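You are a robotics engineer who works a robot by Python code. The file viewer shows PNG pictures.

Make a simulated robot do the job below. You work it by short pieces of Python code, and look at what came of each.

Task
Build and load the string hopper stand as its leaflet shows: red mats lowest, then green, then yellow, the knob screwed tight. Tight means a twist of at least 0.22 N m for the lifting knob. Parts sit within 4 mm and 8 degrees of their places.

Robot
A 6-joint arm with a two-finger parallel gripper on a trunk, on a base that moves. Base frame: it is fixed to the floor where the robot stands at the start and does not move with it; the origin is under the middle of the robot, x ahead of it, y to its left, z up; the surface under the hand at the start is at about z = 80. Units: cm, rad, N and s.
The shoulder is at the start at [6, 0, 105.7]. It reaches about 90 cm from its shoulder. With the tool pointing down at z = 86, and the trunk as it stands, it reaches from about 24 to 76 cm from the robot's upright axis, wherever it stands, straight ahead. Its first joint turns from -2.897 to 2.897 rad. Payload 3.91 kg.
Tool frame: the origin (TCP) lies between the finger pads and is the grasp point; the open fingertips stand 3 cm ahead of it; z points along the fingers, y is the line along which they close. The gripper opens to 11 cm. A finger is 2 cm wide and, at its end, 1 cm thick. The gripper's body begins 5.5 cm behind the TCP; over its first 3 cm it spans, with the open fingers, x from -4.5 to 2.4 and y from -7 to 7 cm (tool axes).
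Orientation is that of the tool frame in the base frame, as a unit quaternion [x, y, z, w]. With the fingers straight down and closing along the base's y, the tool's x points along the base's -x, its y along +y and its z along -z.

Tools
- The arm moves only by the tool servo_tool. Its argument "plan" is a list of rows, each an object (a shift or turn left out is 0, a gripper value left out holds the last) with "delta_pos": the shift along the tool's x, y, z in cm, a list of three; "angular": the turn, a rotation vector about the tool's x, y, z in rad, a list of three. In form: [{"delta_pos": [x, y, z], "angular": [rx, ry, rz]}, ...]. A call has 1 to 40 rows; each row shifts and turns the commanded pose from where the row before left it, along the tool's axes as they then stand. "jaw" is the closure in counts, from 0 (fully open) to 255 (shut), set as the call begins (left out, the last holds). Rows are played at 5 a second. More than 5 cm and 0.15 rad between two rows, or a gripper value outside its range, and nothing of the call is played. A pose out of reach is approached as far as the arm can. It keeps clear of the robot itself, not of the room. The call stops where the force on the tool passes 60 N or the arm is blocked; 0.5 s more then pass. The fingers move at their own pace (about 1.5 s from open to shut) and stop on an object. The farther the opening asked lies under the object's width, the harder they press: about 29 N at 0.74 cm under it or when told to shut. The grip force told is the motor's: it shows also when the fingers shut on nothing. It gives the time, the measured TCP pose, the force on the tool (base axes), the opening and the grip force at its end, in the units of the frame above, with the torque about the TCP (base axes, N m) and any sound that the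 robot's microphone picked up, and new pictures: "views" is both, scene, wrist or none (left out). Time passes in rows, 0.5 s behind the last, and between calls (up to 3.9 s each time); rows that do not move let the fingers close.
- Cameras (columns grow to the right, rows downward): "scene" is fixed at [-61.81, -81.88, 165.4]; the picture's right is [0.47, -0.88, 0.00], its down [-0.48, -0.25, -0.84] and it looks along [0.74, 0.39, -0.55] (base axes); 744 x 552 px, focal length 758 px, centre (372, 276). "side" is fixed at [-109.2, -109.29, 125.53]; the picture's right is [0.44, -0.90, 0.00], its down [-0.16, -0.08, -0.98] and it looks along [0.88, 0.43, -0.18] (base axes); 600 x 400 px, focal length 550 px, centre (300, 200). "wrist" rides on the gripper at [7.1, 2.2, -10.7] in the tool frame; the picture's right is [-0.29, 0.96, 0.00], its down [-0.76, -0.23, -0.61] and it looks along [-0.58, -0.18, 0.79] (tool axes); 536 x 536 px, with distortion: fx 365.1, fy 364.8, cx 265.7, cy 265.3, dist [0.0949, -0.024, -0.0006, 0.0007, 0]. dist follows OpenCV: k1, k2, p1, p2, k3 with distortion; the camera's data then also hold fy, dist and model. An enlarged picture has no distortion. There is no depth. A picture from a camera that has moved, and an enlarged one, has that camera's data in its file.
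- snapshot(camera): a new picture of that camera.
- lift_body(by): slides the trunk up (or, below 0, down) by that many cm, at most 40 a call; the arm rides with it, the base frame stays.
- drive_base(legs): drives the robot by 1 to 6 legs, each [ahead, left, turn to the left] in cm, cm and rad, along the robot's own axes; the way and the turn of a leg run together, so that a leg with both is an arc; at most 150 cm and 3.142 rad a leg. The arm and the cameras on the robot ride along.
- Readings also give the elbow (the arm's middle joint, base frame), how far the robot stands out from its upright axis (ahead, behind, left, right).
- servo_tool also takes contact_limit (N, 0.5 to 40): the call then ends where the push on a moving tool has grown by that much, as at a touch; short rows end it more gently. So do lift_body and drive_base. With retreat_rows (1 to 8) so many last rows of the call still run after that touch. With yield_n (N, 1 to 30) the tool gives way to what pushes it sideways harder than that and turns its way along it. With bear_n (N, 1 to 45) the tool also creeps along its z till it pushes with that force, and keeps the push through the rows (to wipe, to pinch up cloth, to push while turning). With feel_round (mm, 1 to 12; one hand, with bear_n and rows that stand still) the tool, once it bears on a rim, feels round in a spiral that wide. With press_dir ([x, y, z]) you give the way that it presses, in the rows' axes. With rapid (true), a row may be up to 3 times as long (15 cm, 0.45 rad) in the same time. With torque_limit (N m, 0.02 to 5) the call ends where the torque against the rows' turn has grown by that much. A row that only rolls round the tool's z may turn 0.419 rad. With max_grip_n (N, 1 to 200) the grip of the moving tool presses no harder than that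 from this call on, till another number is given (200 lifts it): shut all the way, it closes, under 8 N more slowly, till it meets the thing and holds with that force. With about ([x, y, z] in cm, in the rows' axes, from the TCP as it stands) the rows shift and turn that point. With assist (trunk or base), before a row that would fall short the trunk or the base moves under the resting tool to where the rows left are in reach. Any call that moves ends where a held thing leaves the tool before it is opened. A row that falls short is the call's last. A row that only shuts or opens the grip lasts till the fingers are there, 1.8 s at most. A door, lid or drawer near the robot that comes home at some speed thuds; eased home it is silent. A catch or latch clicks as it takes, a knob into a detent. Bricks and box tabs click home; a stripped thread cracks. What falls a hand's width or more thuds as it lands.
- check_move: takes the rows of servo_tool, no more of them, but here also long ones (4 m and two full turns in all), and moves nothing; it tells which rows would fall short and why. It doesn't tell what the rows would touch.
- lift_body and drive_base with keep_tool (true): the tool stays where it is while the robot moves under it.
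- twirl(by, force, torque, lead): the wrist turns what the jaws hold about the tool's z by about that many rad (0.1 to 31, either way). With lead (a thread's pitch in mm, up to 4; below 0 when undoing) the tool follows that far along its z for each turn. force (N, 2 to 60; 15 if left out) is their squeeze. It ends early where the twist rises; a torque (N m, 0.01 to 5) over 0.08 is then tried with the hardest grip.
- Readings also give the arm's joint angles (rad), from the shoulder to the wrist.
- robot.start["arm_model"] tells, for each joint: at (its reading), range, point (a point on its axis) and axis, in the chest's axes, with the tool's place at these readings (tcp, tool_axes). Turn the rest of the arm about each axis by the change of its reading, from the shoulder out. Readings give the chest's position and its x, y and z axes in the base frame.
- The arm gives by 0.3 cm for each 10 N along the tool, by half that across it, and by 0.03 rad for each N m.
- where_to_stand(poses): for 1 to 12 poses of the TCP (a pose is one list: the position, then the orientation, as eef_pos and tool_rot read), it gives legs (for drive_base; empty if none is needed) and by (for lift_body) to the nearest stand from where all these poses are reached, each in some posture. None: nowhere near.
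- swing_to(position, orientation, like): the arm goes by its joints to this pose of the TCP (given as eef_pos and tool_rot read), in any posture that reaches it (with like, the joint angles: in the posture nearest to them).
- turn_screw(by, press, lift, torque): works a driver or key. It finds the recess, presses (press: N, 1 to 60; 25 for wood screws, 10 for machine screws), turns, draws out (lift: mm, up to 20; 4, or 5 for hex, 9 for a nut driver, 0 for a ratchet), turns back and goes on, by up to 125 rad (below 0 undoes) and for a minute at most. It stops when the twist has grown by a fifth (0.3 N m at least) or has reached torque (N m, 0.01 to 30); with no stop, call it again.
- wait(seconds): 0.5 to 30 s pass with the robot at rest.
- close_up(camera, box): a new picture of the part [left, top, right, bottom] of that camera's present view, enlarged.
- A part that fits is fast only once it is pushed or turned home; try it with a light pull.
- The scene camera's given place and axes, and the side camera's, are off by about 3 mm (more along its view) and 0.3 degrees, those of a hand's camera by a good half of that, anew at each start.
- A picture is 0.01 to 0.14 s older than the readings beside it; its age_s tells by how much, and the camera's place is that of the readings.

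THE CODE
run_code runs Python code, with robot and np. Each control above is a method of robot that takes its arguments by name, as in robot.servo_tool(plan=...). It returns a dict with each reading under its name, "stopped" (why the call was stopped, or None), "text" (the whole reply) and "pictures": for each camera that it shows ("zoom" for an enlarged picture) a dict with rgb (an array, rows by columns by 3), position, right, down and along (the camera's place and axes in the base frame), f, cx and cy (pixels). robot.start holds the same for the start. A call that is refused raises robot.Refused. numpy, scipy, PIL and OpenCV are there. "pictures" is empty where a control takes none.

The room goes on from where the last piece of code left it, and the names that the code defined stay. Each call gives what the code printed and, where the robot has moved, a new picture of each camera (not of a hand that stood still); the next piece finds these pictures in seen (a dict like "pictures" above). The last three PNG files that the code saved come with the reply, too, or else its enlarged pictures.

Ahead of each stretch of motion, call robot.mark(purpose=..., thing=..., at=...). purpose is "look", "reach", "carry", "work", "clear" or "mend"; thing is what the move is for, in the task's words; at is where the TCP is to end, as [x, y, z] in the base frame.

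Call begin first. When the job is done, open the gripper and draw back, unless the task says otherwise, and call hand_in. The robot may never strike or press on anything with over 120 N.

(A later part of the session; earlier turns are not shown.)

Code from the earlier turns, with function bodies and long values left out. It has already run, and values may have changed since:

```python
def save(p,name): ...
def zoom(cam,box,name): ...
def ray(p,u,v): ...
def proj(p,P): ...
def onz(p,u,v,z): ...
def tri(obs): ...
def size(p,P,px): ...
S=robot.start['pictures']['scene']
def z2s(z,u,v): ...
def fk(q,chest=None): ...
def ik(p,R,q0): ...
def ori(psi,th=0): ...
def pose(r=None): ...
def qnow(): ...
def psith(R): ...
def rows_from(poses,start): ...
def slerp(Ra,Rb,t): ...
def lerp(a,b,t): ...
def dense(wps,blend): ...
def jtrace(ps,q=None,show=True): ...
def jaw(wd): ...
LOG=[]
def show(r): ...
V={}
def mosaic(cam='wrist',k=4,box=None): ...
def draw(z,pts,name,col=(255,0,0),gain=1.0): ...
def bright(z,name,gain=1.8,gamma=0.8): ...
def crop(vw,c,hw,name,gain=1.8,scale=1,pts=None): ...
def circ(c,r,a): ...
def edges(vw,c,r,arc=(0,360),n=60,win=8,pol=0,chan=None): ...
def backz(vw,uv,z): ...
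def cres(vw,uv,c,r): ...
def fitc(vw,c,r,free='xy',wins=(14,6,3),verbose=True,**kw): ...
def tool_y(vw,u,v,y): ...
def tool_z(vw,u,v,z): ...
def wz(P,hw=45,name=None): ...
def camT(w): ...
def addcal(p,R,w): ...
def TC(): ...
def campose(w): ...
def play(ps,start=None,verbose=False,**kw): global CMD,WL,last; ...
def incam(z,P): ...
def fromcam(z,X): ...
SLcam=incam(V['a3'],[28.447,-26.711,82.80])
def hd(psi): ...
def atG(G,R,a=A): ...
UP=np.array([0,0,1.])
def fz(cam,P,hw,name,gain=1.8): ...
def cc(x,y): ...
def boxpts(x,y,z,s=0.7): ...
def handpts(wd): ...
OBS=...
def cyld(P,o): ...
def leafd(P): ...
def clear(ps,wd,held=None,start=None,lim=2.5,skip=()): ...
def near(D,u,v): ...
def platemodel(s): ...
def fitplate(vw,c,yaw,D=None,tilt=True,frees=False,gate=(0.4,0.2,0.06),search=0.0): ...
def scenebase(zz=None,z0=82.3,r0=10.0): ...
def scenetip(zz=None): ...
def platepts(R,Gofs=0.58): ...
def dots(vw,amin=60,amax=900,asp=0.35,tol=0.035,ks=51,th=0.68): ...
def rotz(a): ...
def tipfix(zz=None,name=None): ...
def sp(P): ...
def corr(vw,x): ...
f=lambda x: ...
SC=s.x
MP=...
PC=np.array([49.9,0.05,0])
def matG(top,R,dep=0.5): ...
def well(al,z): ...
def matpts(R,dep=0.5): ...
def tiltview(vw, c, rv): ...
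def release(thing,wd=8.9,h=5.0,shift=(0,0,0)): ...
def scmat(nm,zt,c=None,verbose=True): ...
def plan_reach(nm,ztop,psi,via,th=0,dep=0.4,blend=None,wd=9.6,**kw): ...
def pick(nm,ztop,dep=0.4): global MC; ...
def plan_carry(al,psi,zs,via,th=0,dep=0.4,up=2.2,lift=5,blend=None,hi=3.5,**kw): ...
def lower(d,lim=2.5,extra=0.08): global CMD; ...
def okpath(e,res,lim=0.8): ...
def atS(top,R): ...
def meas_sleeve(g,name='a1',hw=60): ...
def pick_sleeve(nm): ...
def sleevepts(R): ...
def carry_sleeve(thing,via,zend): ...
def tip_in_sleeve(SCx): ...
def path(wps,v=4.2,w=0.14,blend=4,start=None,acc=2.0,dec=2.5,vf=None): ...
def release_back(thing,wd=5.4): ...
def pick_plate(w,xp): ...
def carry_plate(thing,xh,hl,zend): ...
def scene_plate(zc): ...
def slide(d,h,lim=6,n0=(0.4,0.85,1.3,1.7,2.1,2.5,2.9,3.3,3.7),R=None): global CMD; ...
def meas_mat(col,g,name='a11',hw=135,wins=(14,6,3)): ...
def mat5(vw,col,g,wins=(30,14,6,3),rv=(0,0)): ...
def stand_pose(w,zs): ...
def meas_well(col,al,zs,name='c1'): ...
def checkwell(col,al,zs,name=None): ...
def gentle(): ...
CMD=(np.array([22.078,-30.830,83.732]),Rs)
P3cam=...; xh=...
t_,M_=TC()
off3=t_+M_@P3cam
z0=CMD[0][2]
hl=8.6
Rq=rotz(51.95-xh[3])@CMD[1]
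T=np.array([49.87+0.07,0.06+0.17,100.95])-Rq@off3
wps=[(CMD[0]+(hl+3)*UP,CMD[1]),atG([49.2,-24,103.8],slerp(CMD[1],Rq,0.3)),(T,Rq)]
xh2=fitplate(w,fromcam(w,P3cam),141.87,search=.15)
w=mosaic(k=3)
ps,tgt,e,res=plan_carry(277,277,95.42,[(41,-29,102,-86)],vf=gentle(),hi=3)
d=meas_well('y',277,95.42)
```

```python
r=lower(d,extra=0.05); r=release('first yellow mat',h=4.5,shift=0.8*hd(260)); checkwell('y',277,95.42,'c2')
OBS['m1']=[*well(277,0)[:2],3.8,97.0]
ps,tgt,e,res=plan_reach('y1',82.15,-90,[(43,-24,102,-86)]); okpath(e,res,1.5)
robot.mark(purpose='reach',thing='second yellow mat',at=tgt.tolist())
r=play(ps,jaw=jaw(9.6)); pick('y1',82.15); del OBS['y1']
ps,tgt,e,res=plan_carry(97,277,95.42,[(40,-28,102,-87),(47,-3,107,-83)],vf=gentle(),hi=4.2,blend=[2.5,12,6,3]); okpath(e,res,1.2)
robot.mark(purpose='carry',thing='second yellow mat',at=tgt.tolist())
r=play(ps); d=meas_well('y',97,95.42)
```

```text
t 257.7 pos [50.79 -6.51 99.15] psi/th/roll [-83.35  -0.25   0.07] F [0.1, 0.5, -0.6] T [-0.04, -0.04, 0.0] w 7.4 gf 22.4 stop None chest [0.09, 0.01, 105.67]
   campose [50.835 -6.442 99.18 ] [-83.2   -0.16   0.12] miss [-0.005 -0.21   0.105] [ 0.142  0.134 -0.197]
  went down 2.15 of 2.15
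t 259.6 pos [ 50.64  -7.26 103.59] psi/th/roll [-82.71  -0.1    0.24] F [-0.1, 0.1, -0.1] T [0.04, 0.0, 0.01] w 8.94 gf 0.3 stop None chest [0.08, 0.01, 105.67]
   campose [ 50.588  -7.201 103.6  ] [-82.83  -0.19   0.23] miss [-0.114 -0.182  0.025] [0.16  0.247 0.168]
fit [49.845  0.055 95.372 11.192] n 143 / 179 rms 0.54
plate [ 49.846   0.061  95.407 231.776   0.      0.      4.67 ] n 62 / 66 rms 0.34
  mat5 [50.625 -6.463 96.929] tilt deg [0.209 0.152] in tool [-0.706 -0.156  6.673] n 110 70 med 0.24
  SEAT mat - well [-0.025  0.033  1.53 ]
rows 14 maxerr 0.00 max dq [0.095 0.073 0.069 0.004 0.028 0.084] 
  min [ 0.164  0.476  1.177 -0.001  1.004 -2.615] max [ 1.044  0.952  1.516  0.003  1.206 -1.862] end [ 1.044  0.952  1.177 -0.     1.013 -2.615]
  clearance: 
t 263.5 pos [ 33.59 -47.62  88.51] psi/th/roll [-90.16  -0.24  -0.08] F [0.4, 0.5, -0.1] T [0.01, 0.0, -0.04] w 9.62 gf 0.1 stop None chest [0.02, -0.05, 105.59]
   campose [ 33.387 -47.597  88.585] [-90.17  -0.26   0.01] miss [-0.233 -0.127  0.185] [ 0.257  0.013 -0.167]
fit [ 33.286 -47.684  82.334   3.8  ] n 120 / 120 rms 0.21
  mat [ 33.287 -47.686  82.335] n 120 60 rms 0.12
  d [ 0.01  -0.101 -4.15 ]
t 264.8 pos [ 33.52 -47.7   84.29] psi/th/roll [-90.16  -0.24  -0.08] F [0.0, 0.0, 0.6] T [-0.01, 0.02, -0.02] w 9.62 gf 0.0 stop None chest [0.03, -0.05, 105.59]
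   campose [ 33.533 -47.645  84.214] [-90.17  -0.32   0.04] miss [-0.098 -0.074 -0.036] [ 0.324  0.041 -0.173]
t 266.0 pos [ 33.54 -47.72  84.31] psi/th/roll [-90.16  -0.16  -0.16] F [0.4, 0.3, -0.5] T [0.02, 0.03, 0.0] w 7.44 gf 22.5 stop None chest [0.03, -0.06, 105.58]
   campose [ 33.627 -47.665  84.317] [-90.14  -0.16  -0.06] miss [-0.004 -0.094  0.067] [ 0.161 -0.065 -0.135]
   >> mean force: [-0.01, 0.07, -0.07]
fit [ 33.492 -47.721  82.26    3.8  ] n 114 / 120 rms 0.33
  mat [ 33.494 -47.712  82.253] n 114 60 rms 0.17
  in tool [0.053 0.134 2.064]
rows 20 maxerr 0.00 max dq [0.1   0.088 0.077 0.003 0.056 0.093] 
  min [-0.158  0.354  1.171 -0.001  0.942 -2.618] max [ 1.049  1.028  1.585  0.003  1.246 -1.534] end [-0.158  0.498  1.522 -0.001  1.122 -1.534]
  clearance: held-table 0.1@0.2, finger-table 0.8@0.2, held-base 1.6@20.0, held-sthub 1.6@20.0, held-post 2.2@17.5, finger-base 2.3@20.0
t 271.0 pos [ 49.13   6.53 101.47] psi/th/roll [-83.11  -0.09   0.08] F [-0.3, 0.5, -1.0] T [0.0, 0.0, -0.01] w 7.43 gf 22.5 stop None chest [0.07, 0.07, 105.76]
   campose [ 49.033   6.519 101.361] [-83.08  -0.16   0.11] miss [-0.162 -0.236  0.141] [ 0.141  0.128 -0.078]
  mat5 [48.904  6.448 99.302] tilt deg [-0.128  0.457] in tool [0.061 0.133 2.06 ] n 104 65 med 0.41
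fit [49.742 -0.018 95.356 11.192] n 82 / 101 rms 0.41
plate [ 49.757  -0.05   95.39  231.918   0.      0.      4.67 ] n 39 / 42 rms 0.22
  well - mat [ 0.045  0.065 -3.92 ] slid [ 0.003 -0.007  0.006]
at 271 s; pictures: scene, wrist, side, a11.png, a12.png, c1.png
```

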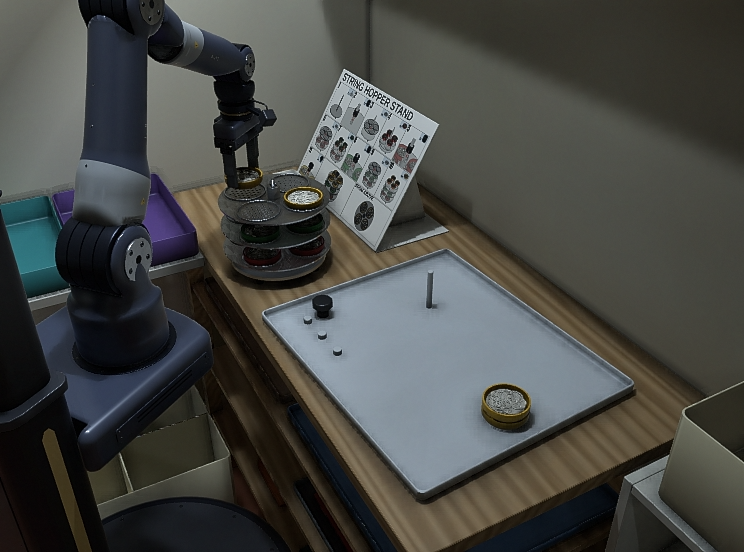

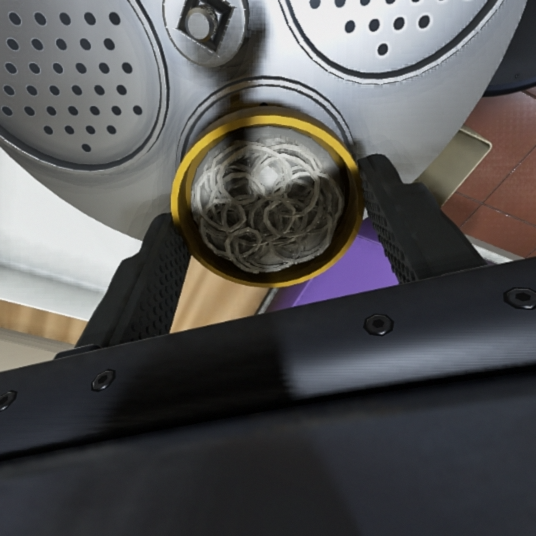

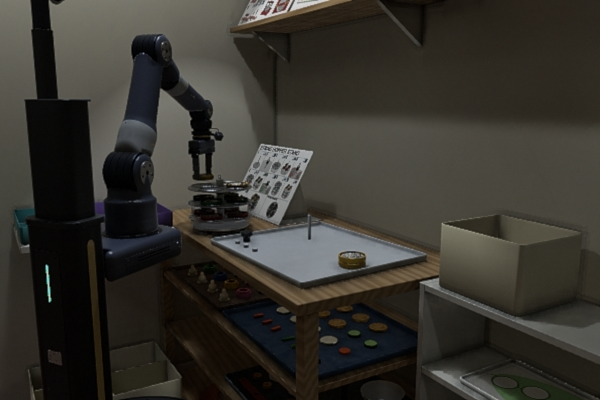

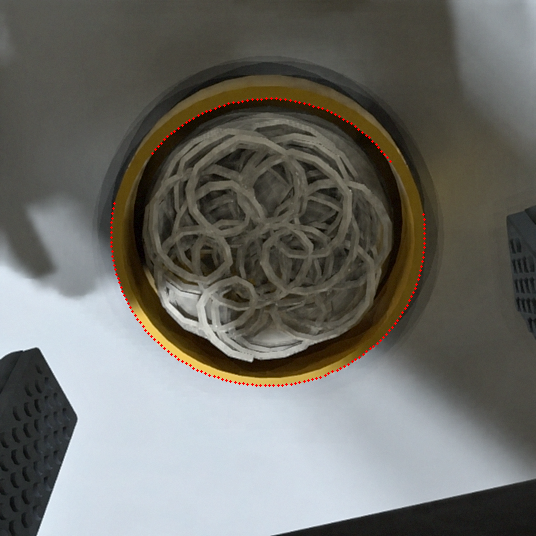

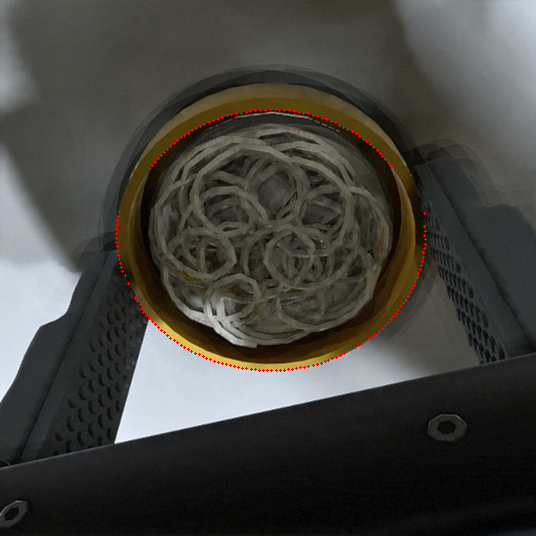

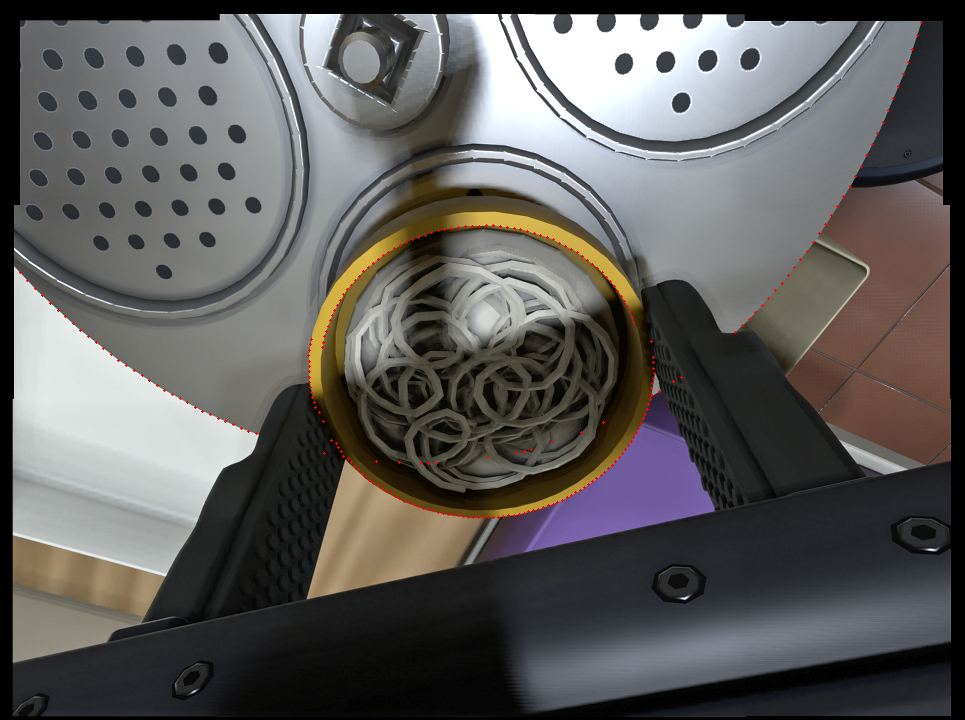

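```python
r=lower(d,extra=0.0); r=release('second yellow mat',h=6); checkwell('y',97,95.42,'c2')
OBS['m3']=[*well(97,0)[:2],3.8,97.0]
ps,tgt,e,res=plan_reach('y2',83.75,200,[(44,-6,106,262),(35,-35,99,228)],blend=[6,12]); okpath(e,res,1.5)
robot.mark(purpose='reach',thing='third yellow mat',at=tgt.tolist())
r=play(ps,jaw=jaw(9.6)); pick('y2',83.75); OBS['y2'][3]=82.2
ps,tgt,e,res=plan_carry(7,187,95.42,[(39,-37,100,195),(55.5,-10,106,188)],vf=gentle(),hi=4,blend=[2.5,12,6,3]); okpath(e,res,1.2)
robot.mark(purpose='carry',thing='third yellow mat',at=tgt.tolist())
r=play(ps); d=meas_well('y',7,95.42)
```

```text
t 273.0 pos [49.15  6.74 99.08] psi/th/roll [-83.11  -0.09   0.08] F [0.7, 0.1, -0.9] T [0.02, 0.02, 0.02] w 7.43 gf 22.9 stop stopped in row 6: the force on the tool changed by as much as was asked; the commanded pose now lies on the row's line, as far along as the tool got chest [0.07, 0.07, 105.76]
   campose [49.114  6.653 99.076] [-83.05  -0.15  -0.02] miss [-0.127 -0.167  0.226] [ 0.153 -0.    -0.048]
   >> stopped in row 6: the force on the tool changed by as much as was asked; the commanded pose now lies on the row's line, as far along as the tool got
   CMD reset
  went down 2.17 of 2.37
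t 274.9 pos [ 49.22   6.62 105.11] psi/th/roll [-83.11  -0.09   0.08] F [-0.5, 0.6, 0.1] T [-0.04, -0.01, 0.01] w 8.84 gf 0.0 stop None chest [0.07, 0.07, 105.76]
   campose [ 49.144   6.833 105.115] [-83.11  -0.19   0.13] miss [-0.096  0.013  0.067] [ 0.172  0.149 -0.108]
fit [49.816  0.176 95.419 11.192] n 124 / 133 rms 0.28
plate [ 49.824   0.155  95.452 231.939   0.      0.      4.67 ] n 43 / 47 rms 0.15
  mat5 [48.991  6.68  97.008] tilt deg [0.086 0.142] in tool [0.16  0.152 8.107] n 110 70 med 0.24
  SEAT mat - well [-0.026 -0.035  1.564]
rows 20 maxerr 0.00 max dq [0.105 0.088 0.123 0.004 0.035 0.031] 
  min [-0.15   0.31   0.813 -0.001  1.068 -1.718] max [ 1.215  1.105  1.674  0.003  1.227 -1.537] end [ 1.215  1.105  0.813 -0.     1.222 -1.564]
  clearance: 
t 279.8 pos [ 27.41 -58.04  89.76] psi/th/roll [-159.96    0.11    0.02] F [0.2, -0.5, 0.0] T [0.01, -0.01, -0.02] w 9.64 gf 0.1 stop None chest [0.04, -0.25, 105.7]
   campose [ 27.518 -58.175  89.923] [-159.97    0.16    0.05] miss [-0.042 -0.295 -0.077] [-0.008  0.164  0.034]
fit [ 27.539 -58.158  83.813   3.8  ] n 120 / 120 rms 0.27
  mat [ 27.544 -58.158  83.806] n 120 60 rms 0.21
  d [ 0.071 -0.086 -4.017]
t 281.0 pos [ 27.6  -58.13  85.88] psi/th/roll [-159.96    0.11    0.02] F [0.0, 0.1, 0.6] T [0.01, -0.03, -0.03] w 9.64 gf 0.0 stop None chest [0.04, -0.25, 105.7]
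   campose [ 27.497 -58.23   85.926] [-159.92    0.07    0.01] miss [-0.134 -0.264 -0.057] [-0.015  0.064  0.079]
t 282.1 pos [ 27.57 -58.12  85.9 ] psi/th/roll [-159.96   -0.02    0.11] F [0.8, 0.6, 2.7] T [0.0, -0.01, 0.02] w 7.42 gf 22.8 stop None chest [0.03, -0.24, 105.7]
   campose [ 27.383 -58.095  85.833] [-159.83    0.2     0.19] miss [-0.249 -0.129 -0.15 ] [0.109 0.253 0.169]
   >> mean force: [0.09, -0.06, 0.17]
fit [ 27.288 -57.963  83.728   3.8  ] n 106 / 109 rms 0.42
  mat [ 27.296 -57.965  83.721] n 106 60 rms 0.24
  in tool [0.03  0.144 2.112]
rows 22 maxerr 0.00 max dq [0.085 0.089 0.111 0.002 0.051 0.1  ] 
  min [-0.026  0.561  0.81  -0.002  1.148 -1.564] max [ 1.215  1.171  1.376 -0.     1.323 -0.096] end [-0.026  0.665  1.261 -0.001  1.215 -0.096]
  clearance: held-y2 0.2@0.2, finger-y2 0.9@0.2, held-sthub 1.6@22.0, held-base 1.6@22.0, held-table 1.9@0.2, held-m3 2.1@22.0, held-m1 2.2@22.0, finger-base 2.3@22.0, held-post 2.5@20.8, finger-m3 2.5@22.0
t 284.7 pos [ 39.93 -35.85  99.92] psi/th/roll [-165.29    0.27   -0.31] F [0.2, 1.5, -0.2] T [-0.01, 0.02, 0.0] w 2.92 gf 0.0 stop stopped in row 11: the held thing left the tool; the commanded pose is now the measured one chest [0.05, -0.22, 105.7]
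   campose [ 39.914 -35.809  99.804] [-165.35    0.18   -0.28] miss [-16.641 -36.814  -1.416] [-0.305  0.127  7.654]
   >> heard: thud | stopped in row 11: the held thing left the tool; the commanded pose is now the measured one
   CMD reset
  mat5 [ 39.584 -35.818  98.097] tilt deg [0.47  2.391] in tool [0.33  0.156 1.616] n 3 3 med 0.17
few edges
numpy/_core/fromnumeric.py:3860: RuntimeWarning: Mean of empty slice.
  return _methods._mean(a, axis=axis, dtype=dtype,
numpy/_core/_methods.py:144: RuntimeWarning: invalid value encountered in scalar divide
  ret = ret.dtype.type(ret / rcount)
  well - mat [nan nan nan] slid [-0.291 -0.063  0.5  ]
Traceback (most recent call last):
  File "code85", line 9, in <module>
    r=play(ps); d=meas_well('y',7,95.42)
                  ~~~~~~~~~^^^^^^^^^^^^^
  File "code68", line 32, in meas_well
    assert np.linalg.norm(d[:2])<0.5 and np.abs(np.degrees(xm[3:])).max()<3
           ^^^^^^^^^^^^^^^^^^^^^^^^^^^^^^^^^^^^^^^^^^^^^^^^^^^^^^^^^^^^^^^^
AssertionError
at 286 s; pictures: scene, wrist, side, a11.png, a12.png, c1.png
```

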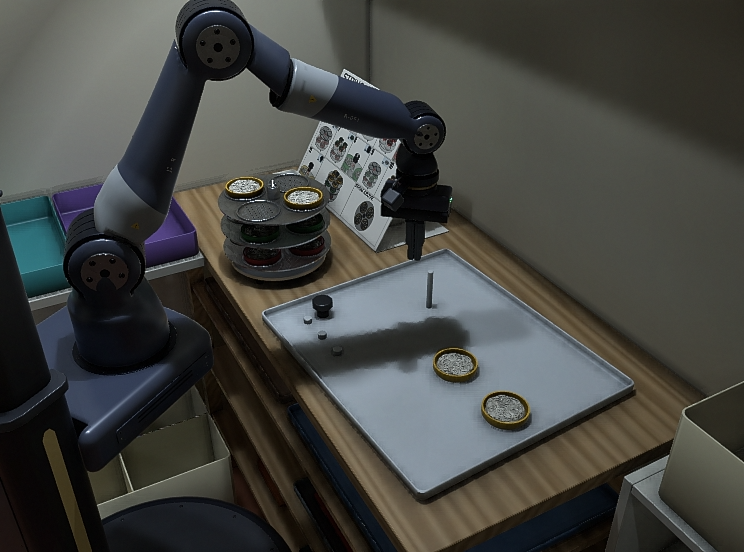

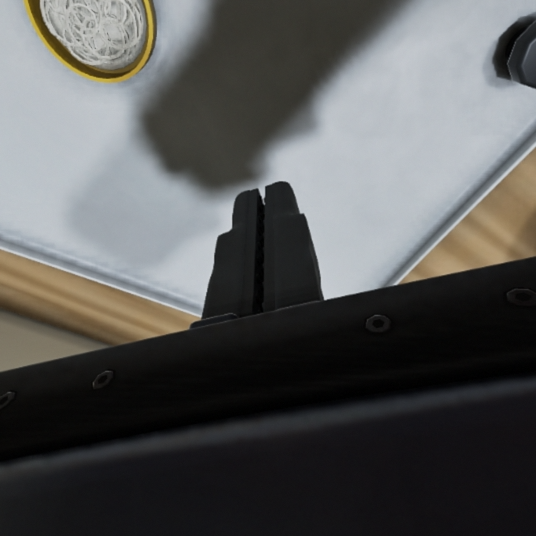

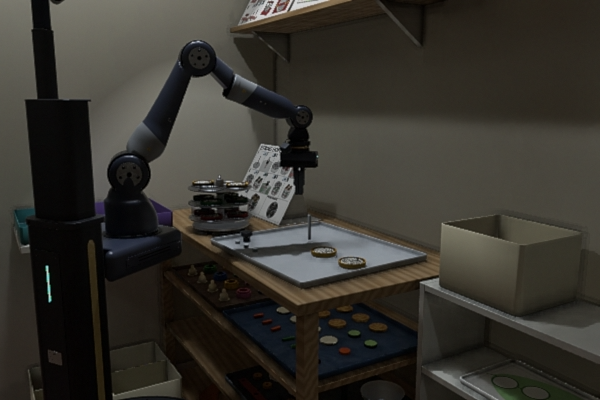

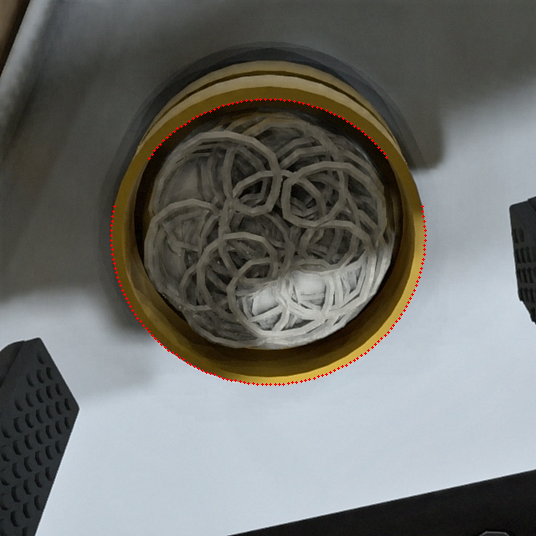

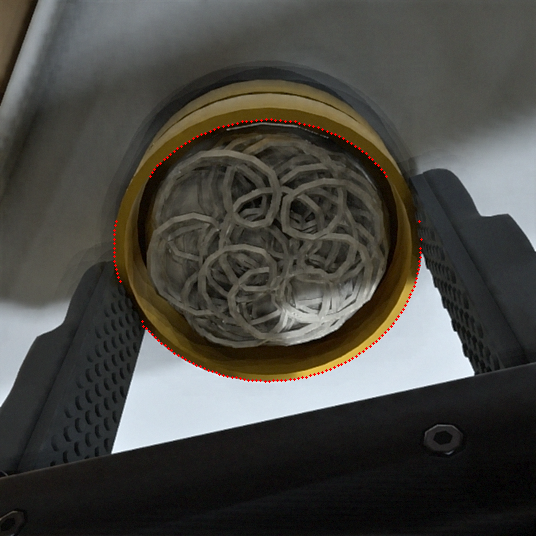

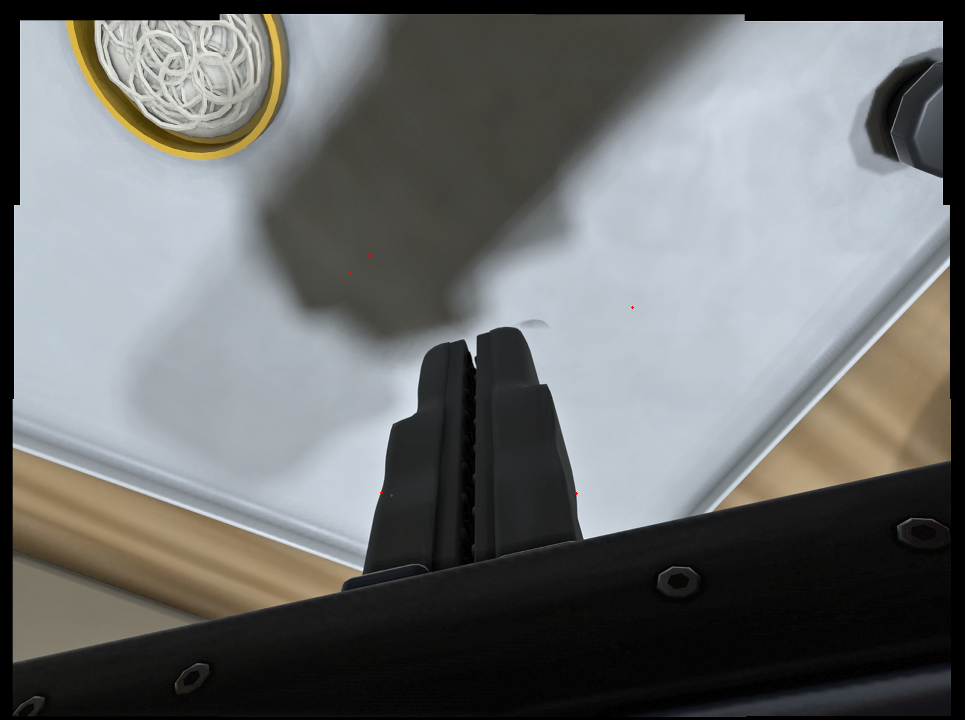

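```python
g=onz(corr(S,SC),455.5,362,82.2); print(g); MP['y3']=g[:2].tolist()
x=scmat('y3',82.2); MP['y3']=x[:2].tolist(); x2=scmat('y2',82.2)
zs=fz('scene',np.r_[30.5,-52.5,82],70,'e1',1.5); zd=fz('side',np.r_[30.5,-52.5,82],40,'e2',2.2); zz=fz('scene',PC+91*UP,85,'c2',1.8)
print(LOG[-1]['text'])
```

```text
[ 34.015 -46.846  82.2  ]
fit [ 33.997 -46.82   82.2     3.795] n 60 / 60 rms 0.14
fit [ 27.411 -58.205  82.2     3.795] n 60 / 60 rms 0.10
t: 284.7
eef_pos: [39.93, -35.85, 99.92]
tool_rot: [-0.128, 0.992, -0.003, -0.002]
wrist_force: [0.2, 1.5, -0.2]
ft_torque: [-0.01, 0.02, 0.0]
grip_width: 2.92
gripper_force: 0.0
joint angles: [0.81, 0.649, 0.0, 1.332, -0.007, 1.157, -1.063]
elbow: [19.66, -14.29, 136.46]
joints allow a turn about the tool's z of: [4.014, -1.92]
trunk travel left (down, up): [-49.7, 9.3]
robot x, y, heading: [0.28, -0.35, 0.004]
stands out: [45.5, 29.6, 29.6, 41.8]
chest position: [0.05, -0.22, 105.7]
chest axes: [[1.0, 0.0002, -0.0004], [-0.0002, 1.0, 0.0007], [0.0004, -0.0007, 1.0]]
heard: thud
stopped in row 11: the held thing left the tool; the commanded pose is now the measured one
at 286 s; pictures: e1.png, e2.png, c2.png
```

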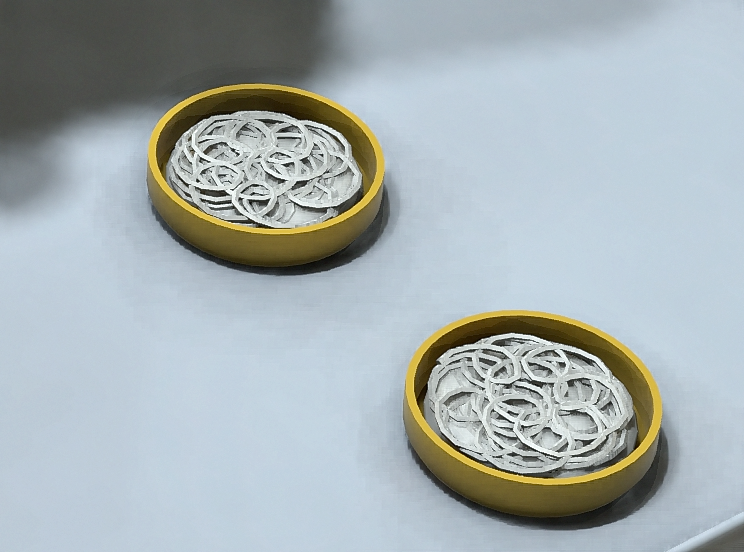

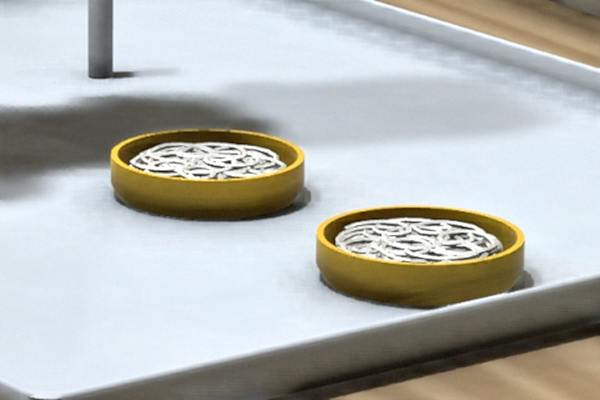

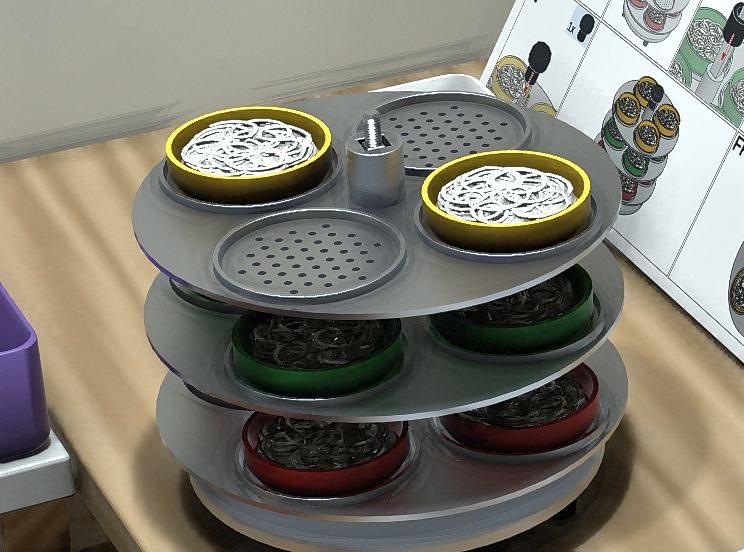

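```python
CMD=((pose()[0]+campose(WL)[0])/2,slerp(pose()[1],campose(WL)[1],.5)); OFF=np.zeros(3)
MP['y3']=[34.03,-46.72]; OBS['y3']=[34.03,-46.72,3.8,82.2]; GF=200
ps,tgt,e,res=plan_reach('y3',82.15,192,[],dep=0.6); okpath(e,res,1.5)
robot.mark(purpose='mend',thing='third yellow mat',at=tgt.tolist())
r=play(ps,jaw=jaw(9.6)); print(r['grip_width'])
assert r['grip_width']>9
pick('y3',82.15,dep=0.6); del OBS['y3']
```

```text
rows 7 maxerr 0.00 max dq [0.054 0.069 0.035 0.002 0.043 0.043] 
  min [ 0.81   0.649  1.205 -0.007  0.995 -1.238] max [ 1.028  0.941  1.338 -0.     1.157 -1.063] end [ 1.028  0.941  1.205 -0.     0.995 -1.238]
  clearance: 
t 287.3 pos [ 34.04 -46.79  88.01] psi/th/roll [-167.6     0.22    0.14] F [-0.3, -1.2, -0.2] T [0.0, 0.03, 0.01] w 9.66 gf 0.1 stop None chest [0.06, -0.23, 105.69]
   campose [ 34.003 -46.808  88.1  ] [-167.69    0.12    0.27] miss [-0.027 -0.088 -0.15 ] [0.242 0.173 0.31 ]
9.66
fit [ 34.103 -46.626  82.181   3.8  ] n 120 / 120 rms 0.28
  mat [ 34.097 -46.626  82.187] n 120 60 rms 0.21
  d [ 0.126  0.064 -4.013]
t 288.4 pos [ 34.06 -46.78  84.06] psi/th/roll [-167.6     0.22    0.14] F [-0.4, -0.8, 0.5] T [0.0, 0.01, -0.01] w 9.66 gf 0.1 stop None chest [0.06, -0.23, 105.7]
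   campose [ 34.025 -46.839  83.95 ] [-167.58    0.24    0.16] miss [-0.13  -0.184 -0.287] [0.106 0.273 0.419]
t 289.7 pos [ 34.05 -46.74  84.07] psi/th/roll [-168.07    0.      0.  ] F [0.1, -0.2, -0.5] T [-0.04, -0.02, -0.03] w 7.43 gf 28.6 stop None chest [0.06, -0.22, 105.69]
   campose [ 34.065 -46.783  84.124] [-168.      0.1    -0.04] miss [-0.091 -0.128 -0.112] [-0.055  0.09  -0.003]
   >> mean force: [-0.04, 0.31, 0.21]
fit [ 34.057 -46.649  82.22    3.8  ] n 109 / 116 rms 0.29
  mat [ 34.044 -46.647  82.232] n 109 60 rms 0.17
  in tool [-0.011  0.139  1.892]
at 290 s; pictures: scene, wrist, side, a11.png, a12.png
```

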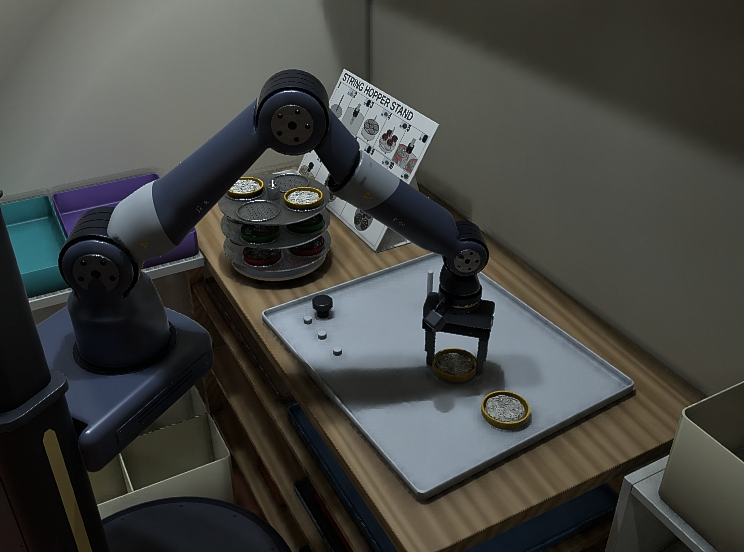

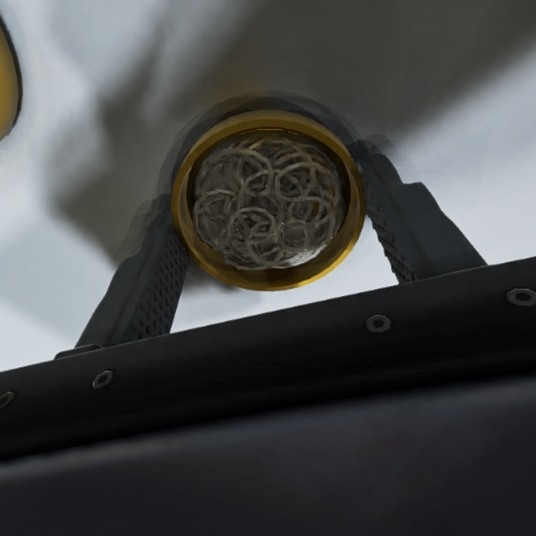

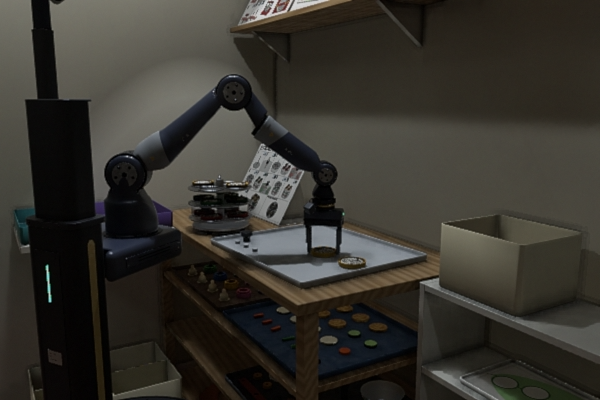

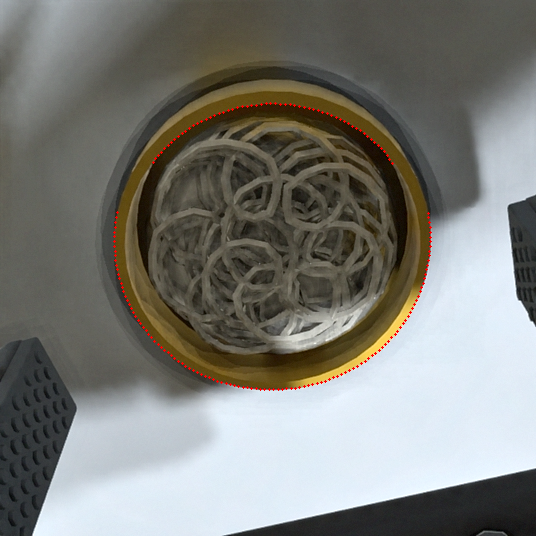

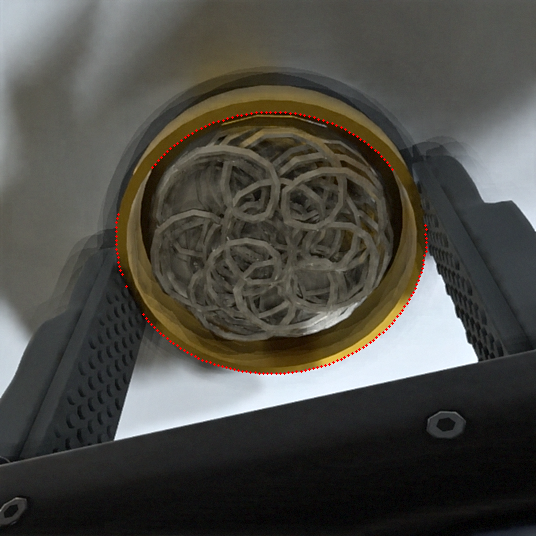

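```python
OFF=np.array([0.05,0.1,0.1])
ps,tgt,e,res=plan_carry(7,187,95.42,[(41,-32,97,190),(55,-12,105.5,188)],vf=gentle(),hi=4,blend=[2.5,10,6,3],dep=0.6,v=3.3); okpath(e,res,1.2)
robot.mark(purpose='carry',thing='third yellow mat',at=tgt.tolist())
r=play(ps); assert not r['stopped']; d=meas_well('y',7,95.42)
```

```text
rows 23 maxerr 0.00 max dq [0.065 0.064 0.055 0.003 0.047 0.069] 
  min [-0.025  0.582  1.196 -0.003  0.923 -1.236] max [ 1.028  1.021  1.437 -0.     1.312 -0.097] end [-0.025  0.663  1.265 -0.001  1.213 -0.097]
  clearance: held-table 0.3@0.2, finger-table 0.8@0.2, held-sthub 1.6@23.0, held-base 1.8@23.0, held-m3 2.1@23.0, held-m1 2.2@23.0, finger-base 2.3@23.0, held-post 2.4@21.5, finger-m3 2.4@23.0, finger-m1 2.5@23.0
t 295.3 pos [ 56.34   0.89 101.06] psi/th/roll [-172.78    0.11    0.12] F [-0.7, -0.1, -0.6] T [0.0, -0.03, 0.0] w 7.43 gf 29.0 stop None chest [0.04, -0.0, 105.62]
   campose [ 56.44    0.918 100.98 ] [-172.8     0.05    0.  ] miss [-0.065 -0.036 -0.19 ] [-0.004  0.049  0.195]
  mat5 [56.435  1.06  99.089] tilt deg [ 0.093 -0.028] in tool [-0.014  0.141  1.891] n 96 70 med 0.24
fit [50.04   0.2   95.335 11.192] n 69 / 90 rms 0.42
  well - mat [ 0.16  -0.055 -3.754] slid [0.002 0.003 0.   ]
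at 295 s; pictures: scene, wrist, side, c1.png
```

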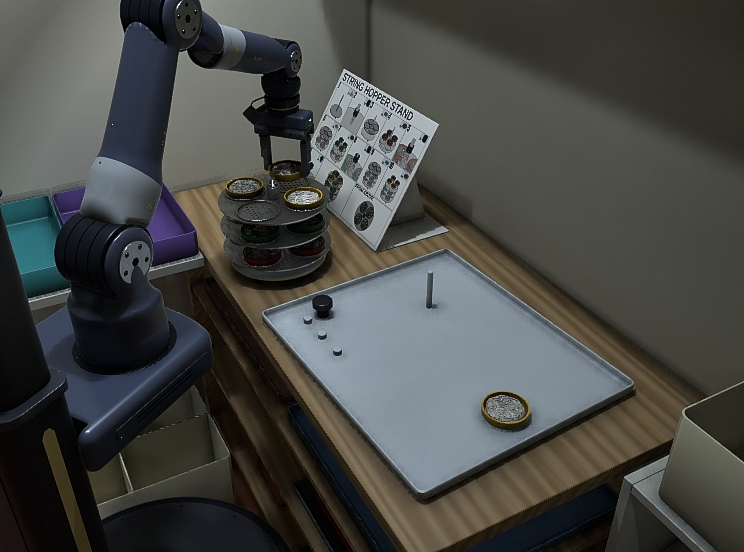

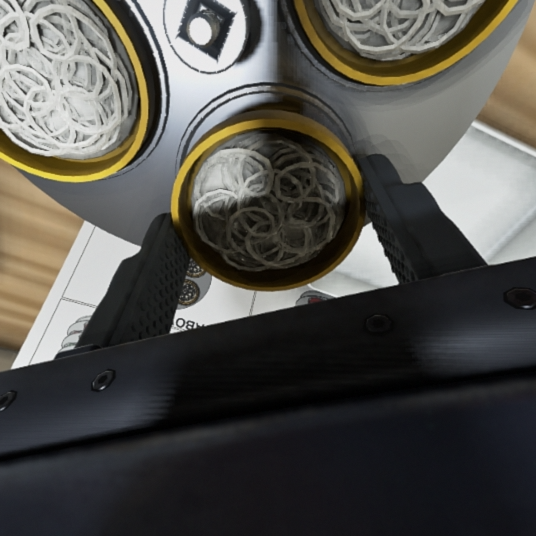

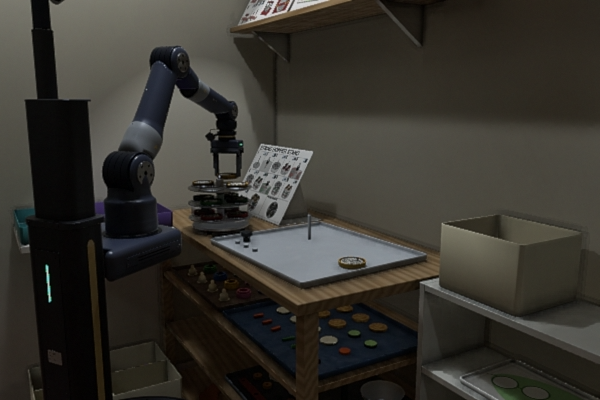

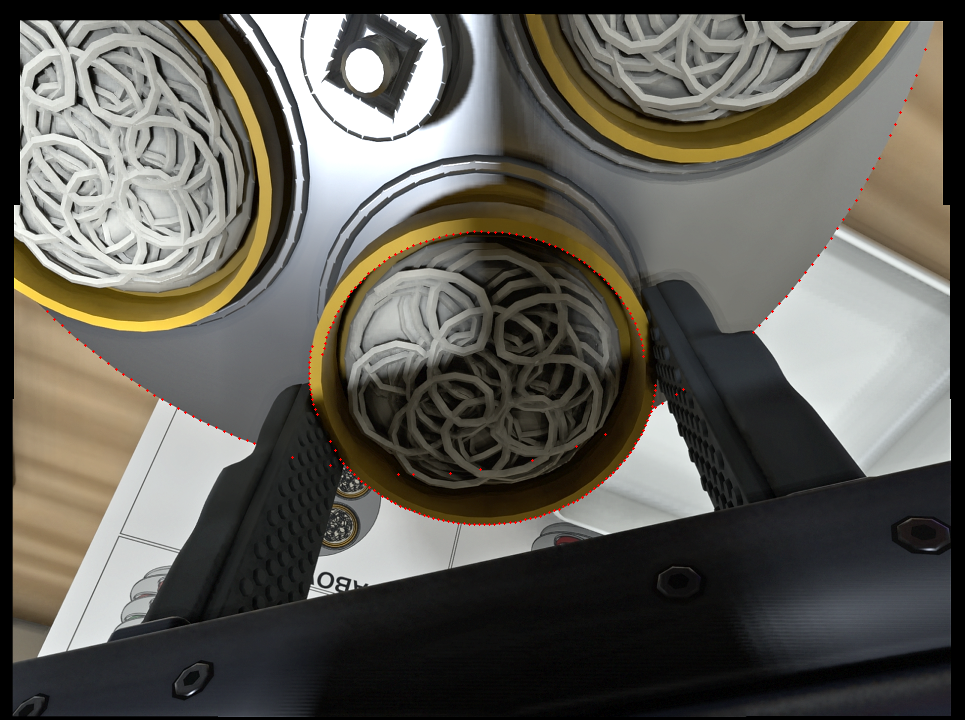

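```python
r=lower(d,extra=-0.05); r=release('third yellow mat',h=6); checkwell('y',7,95.42,'c2')
OBS['m0']=[*well(7,0)[:2],3.8,97.0]
ps,tgt,e,res=plan_reach('y2',82.15,190,[(54,-11,106,188),(38,-40,97,189)],blend=[6,12],dep=0.6); okpath(e,res,1.5)
robot.mark(purpose='reach',thing='fourth yellow mat',at=tgt.tolist())
r=play(ps,jaw=jaw(9.6)); pick('y2',82.15,dep=0.6); del OBS['y2']
ps,tgt,e,res=plan_carry(187,187,95.42,[(32,-38,95,189),(39.5,-14,104,188)],vf=gentle(),hi=3,blend=[2.5,10,7,3],dep=0.6,v=3.3); okpath(e,res,1.2)
robot.mark(purpose='carry',thing='fourth yellow mat',at=tgt.tolist())
r=play(ps); assert not r['stopped']; d=meas_well('y',187,95.42)
```

```text
t 296.7 pos [56.56  0.82 98.96] psi/th/roll [-172.78    0.11    0.12] F [-0.2, -0.1, 0.2] T [-0.01, 0.0, 0.01] w 7.43 gf 28.4 stop None chest [0.05, 0.01, 105.62]
   campose [56.511  0.774 98.773] [-172.71    0.08   -0.13] miss [-0.154 -0.126 -0.243] [-0.144  0.061  0.285]
  went down 2.15 of 2.15
t 298.6 pos [ 56.46   0.82 104.89] psi/th/roll [-172.78    0.11    0.12] F [0.1, 0.0, 0.3] T [-0.02, -0.02, -0.02] w 8.91 gf 0.0 stop None chest [0.05, 0.01, 105.62]
   campose [ 56.488   0.86  104.834] [-172.74    0.13   -0.02] miss [-0.176 -0.039 -0.183] [-0.036  0.122  0.263]
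fit [49.97   0.257 95.334 11.192] n 108 / 125 rms 0.36
  mat5 [56.52   1.027 96.919] tilt deg [0.101 0.249] in tool [-0.069  0.164  7.915] n 110 70 med 0.24
  SEAT mat - well [-0.005 -0.035  1.585]
rows 20 maxerr 0.00 max dq [0.081 0.073 0.094 0.001 0.034 0.085] 
  min [-0.014  0.56   0.82  -0.001  1.112 -1.39 ] max [ 1.216  1.126  1.384  0.     1.314 -0.112] end [ 1.216  1.126  0.82  -0.     1.194 -1.39 ]
  clearance: 
t 303.8 pos [ 27.69 -58.08  88.2 ] psi/th/roll [-169.9    -0.35    0.08] F [-0.7, 0.0, 0.7] T [0.02, 0.03, 0.03] w 9.62 gf 0.1 stop None chest [0.09, -0.12, 105.7]
   campose [ 27.619 -57.98   88.171] [-169.91   -0.33    0.22] miss [ 0.109 -0.05  -0.179] [ 0.274 -0.286  0.087]
fit [ 27.523 -57.923  82.169   3.8  ] n 120 / 120 rms 0.25
  mat [ 27.526 -57.924  82.165] n 120 60 rms 0.14
  d [-0.086 -0.065 -4.107]
t 305.0 pos [ 27.37 -58.15  84.05] psi/th/roll [-169.9    -0.35    0.08] F [-0.4, 0.0, -0.1] T [-0.03, 0.0, 0.04] w 9.62 gf 0.0 stop None chest [0.09, -0.12, 105.71]
   campose [ 27.41  -58.01   84.119] [-169.88   -0.21    0.12] miss [-0.014 -0.015 -0.124] [ 0.155 -0.182  0.115]
t 306.3 pos [ 27.41 -58.1   84.07] psi/th/roll [-170.02    0.12   -0.1 ] F [0.3, 0.4, 0.4] T [-0.01, -0.02, 0.04] w 7.43 gf 29.3 stop None chest [0.09, -0.13, 105.7]
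   campose [ 27.436 -58.123  83.988] [-169.89    0.12   -0.11] miss [ 0.013 -0.128 -0.255] [-0.126  0.099  0.107]
   >> mean force: [0.07, 0.0, 0.08]
fit [ 27.533 -57.972  82.099   3.8  ] n 115 / 117 rms 0.35
  mat [ 27.519 -57.968  82.111] n 115 60 rms 0.17
  in tool [-0.113  0.142  1.877]
rows 24 maxerr 0.00 max dq [0.091 0.086 0.126 0.002 0.048 0.095] 
  min [ 0.012  0.271  0.819 -0.002  0.989 -1.393] max [ 1.217  1.196  1.746 -0.     1.181 -0.134] end [ 0.012  0.349  1.741 -0.001  1.051 -0.134]
  clearance: held-table 0.3@0.2, finger-table 0.8@0.2, held-sthub 1.4@24.0, held-base 1.8@24.0, held-m3 2.1@24.0, held-m1 2.2@24.0, finger-base 2.3@24.0, held-post 2.3@23.0, finger-m3 2.3@24.0, finger-m1 2.4@24.0
t 312.2 pos [ 43.18  -0.61 101.08] psi/th/roll [-172.66    0.01   -0.23] F [0.1, 0.4, -0.2] T [0.0, -0.01, 0.0] w 7.43 gf 29.3 stop None chest [0.1, 0.09, 105.72]
   campose [ 43.106  -0.623 100.978] [-172.67    0.06   -0.14] miss [-0.289  0.031 -0.192] [-0.149  0.038  0.331]
  mat5 [43.198 -0.469 99.117] tilt deg [-0.111 -0.209] in tool [-0.113  0.146  1.86 ] n 95 66 med 0.23
fit [49.911  0.253 95.425 11.192] n 137 / 166 rms 0.55
  well - mat [ 0.158 -0.083 -3.692] slid [-0.001  0.005  0.017]
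at 312 s; pictures: scene, wrist, side, a11.png, a12.png, c1.png
```

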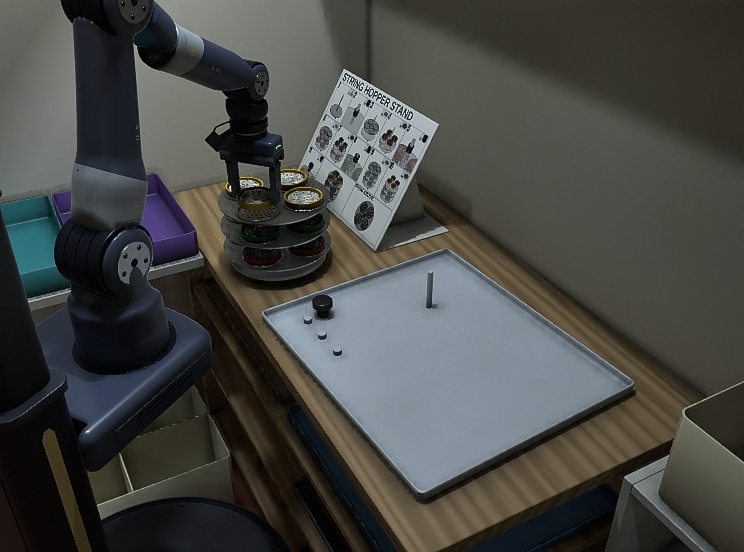

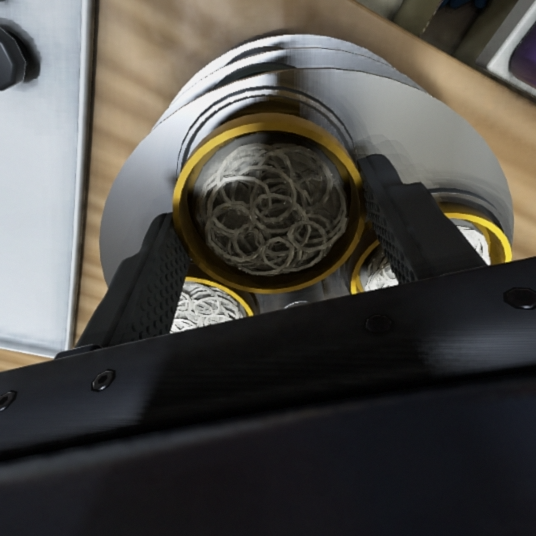

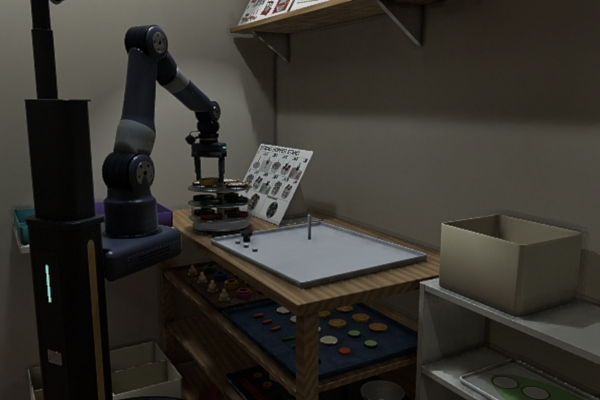

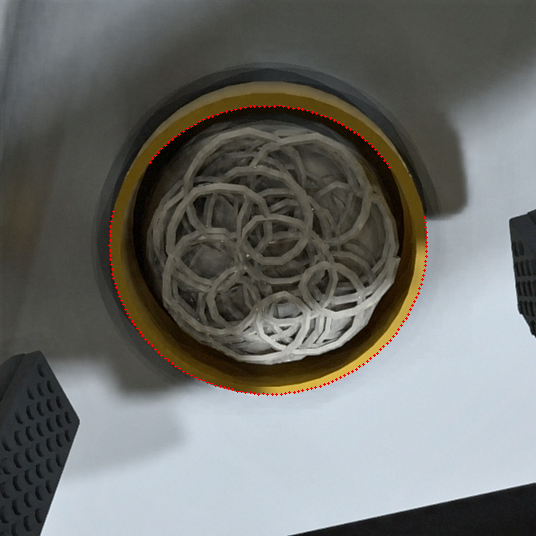

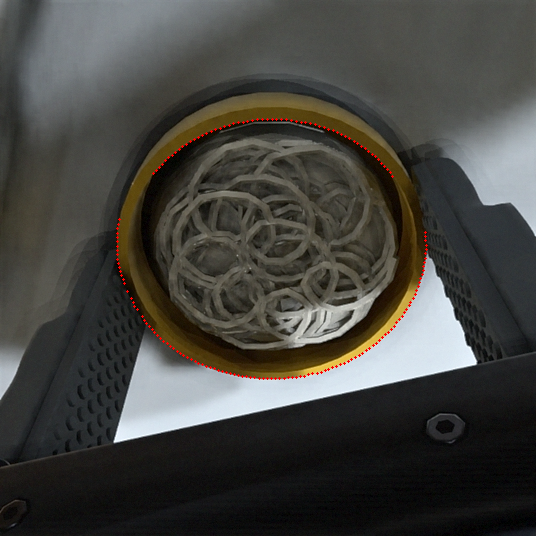

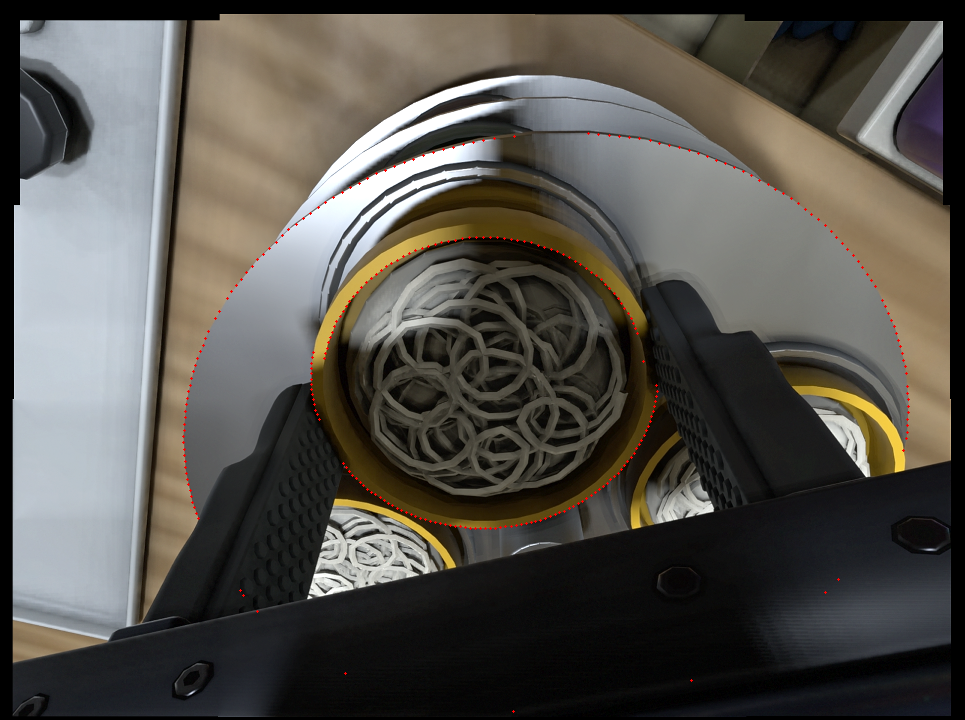

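```python
r=lower(d,extra=-0.03); r=release('fourth yellow mat',h=5,shift=1.0*hd(200)); checkwell('y',187,95.42,None)
OBS['m2']=[*well(187,0)[:2],3.8,97.0]
zk=corr(fz('scene',[37.5,-18.7,82.3],20,'k1',3.0),SC); zd=fz('side',[37.5,-18.5,82],14,'k2',4); zt=fz('side',PC+99*UP,14,'k3',2.5)
```

```text
t 313.6 pos [43.41 -0.83 98.83] psi/th/roll [-172.66    0.13   -0.22] F [0.7, 0.9, -0.3] T [0.0, -0.02, 0.0] w 7.43 gf 28.7 stop None chest [0.11, 0.09, 105.72]
   campose [43.21  -0.833 98.902] [-172.68    0.09   -0.13] miss [-0.343 -0.096 -0.156] [-0.143  0.077  0.321]
  went down 2.11 of 2.11
t 315.4 pos [ 42.46  -1.33 104.05] psi/th/roll [-172.66    0.01   -0.23] F [0.5, -0.1, 0.2] T [-0.02, 0.01, 0.03] w 8.93 gf 0.1 stop None chest [0.09, 0.09, 105.72]
   campose [ 42.303  -1.257 103.942] [-172.62    0.06   -0.25] miss [-0.311 -0.178 -0.116] [-0.255  0.024  0.38 ]
fit [49.875  0.216 95.368 11.192] n 127 / 148 rms 0.46
  mat5 [43.332 -0.661 96.928] tilt deg [ 0.1   -0.052] in tool [-1.104  0.489  7.011] n 110 70 med 0.24
  SEAT mat - well [ 0.012 -0.073  1.56 ]
at 315 s; pictures: scene, wrist, side, k1.png, k2.png, k3.png
```

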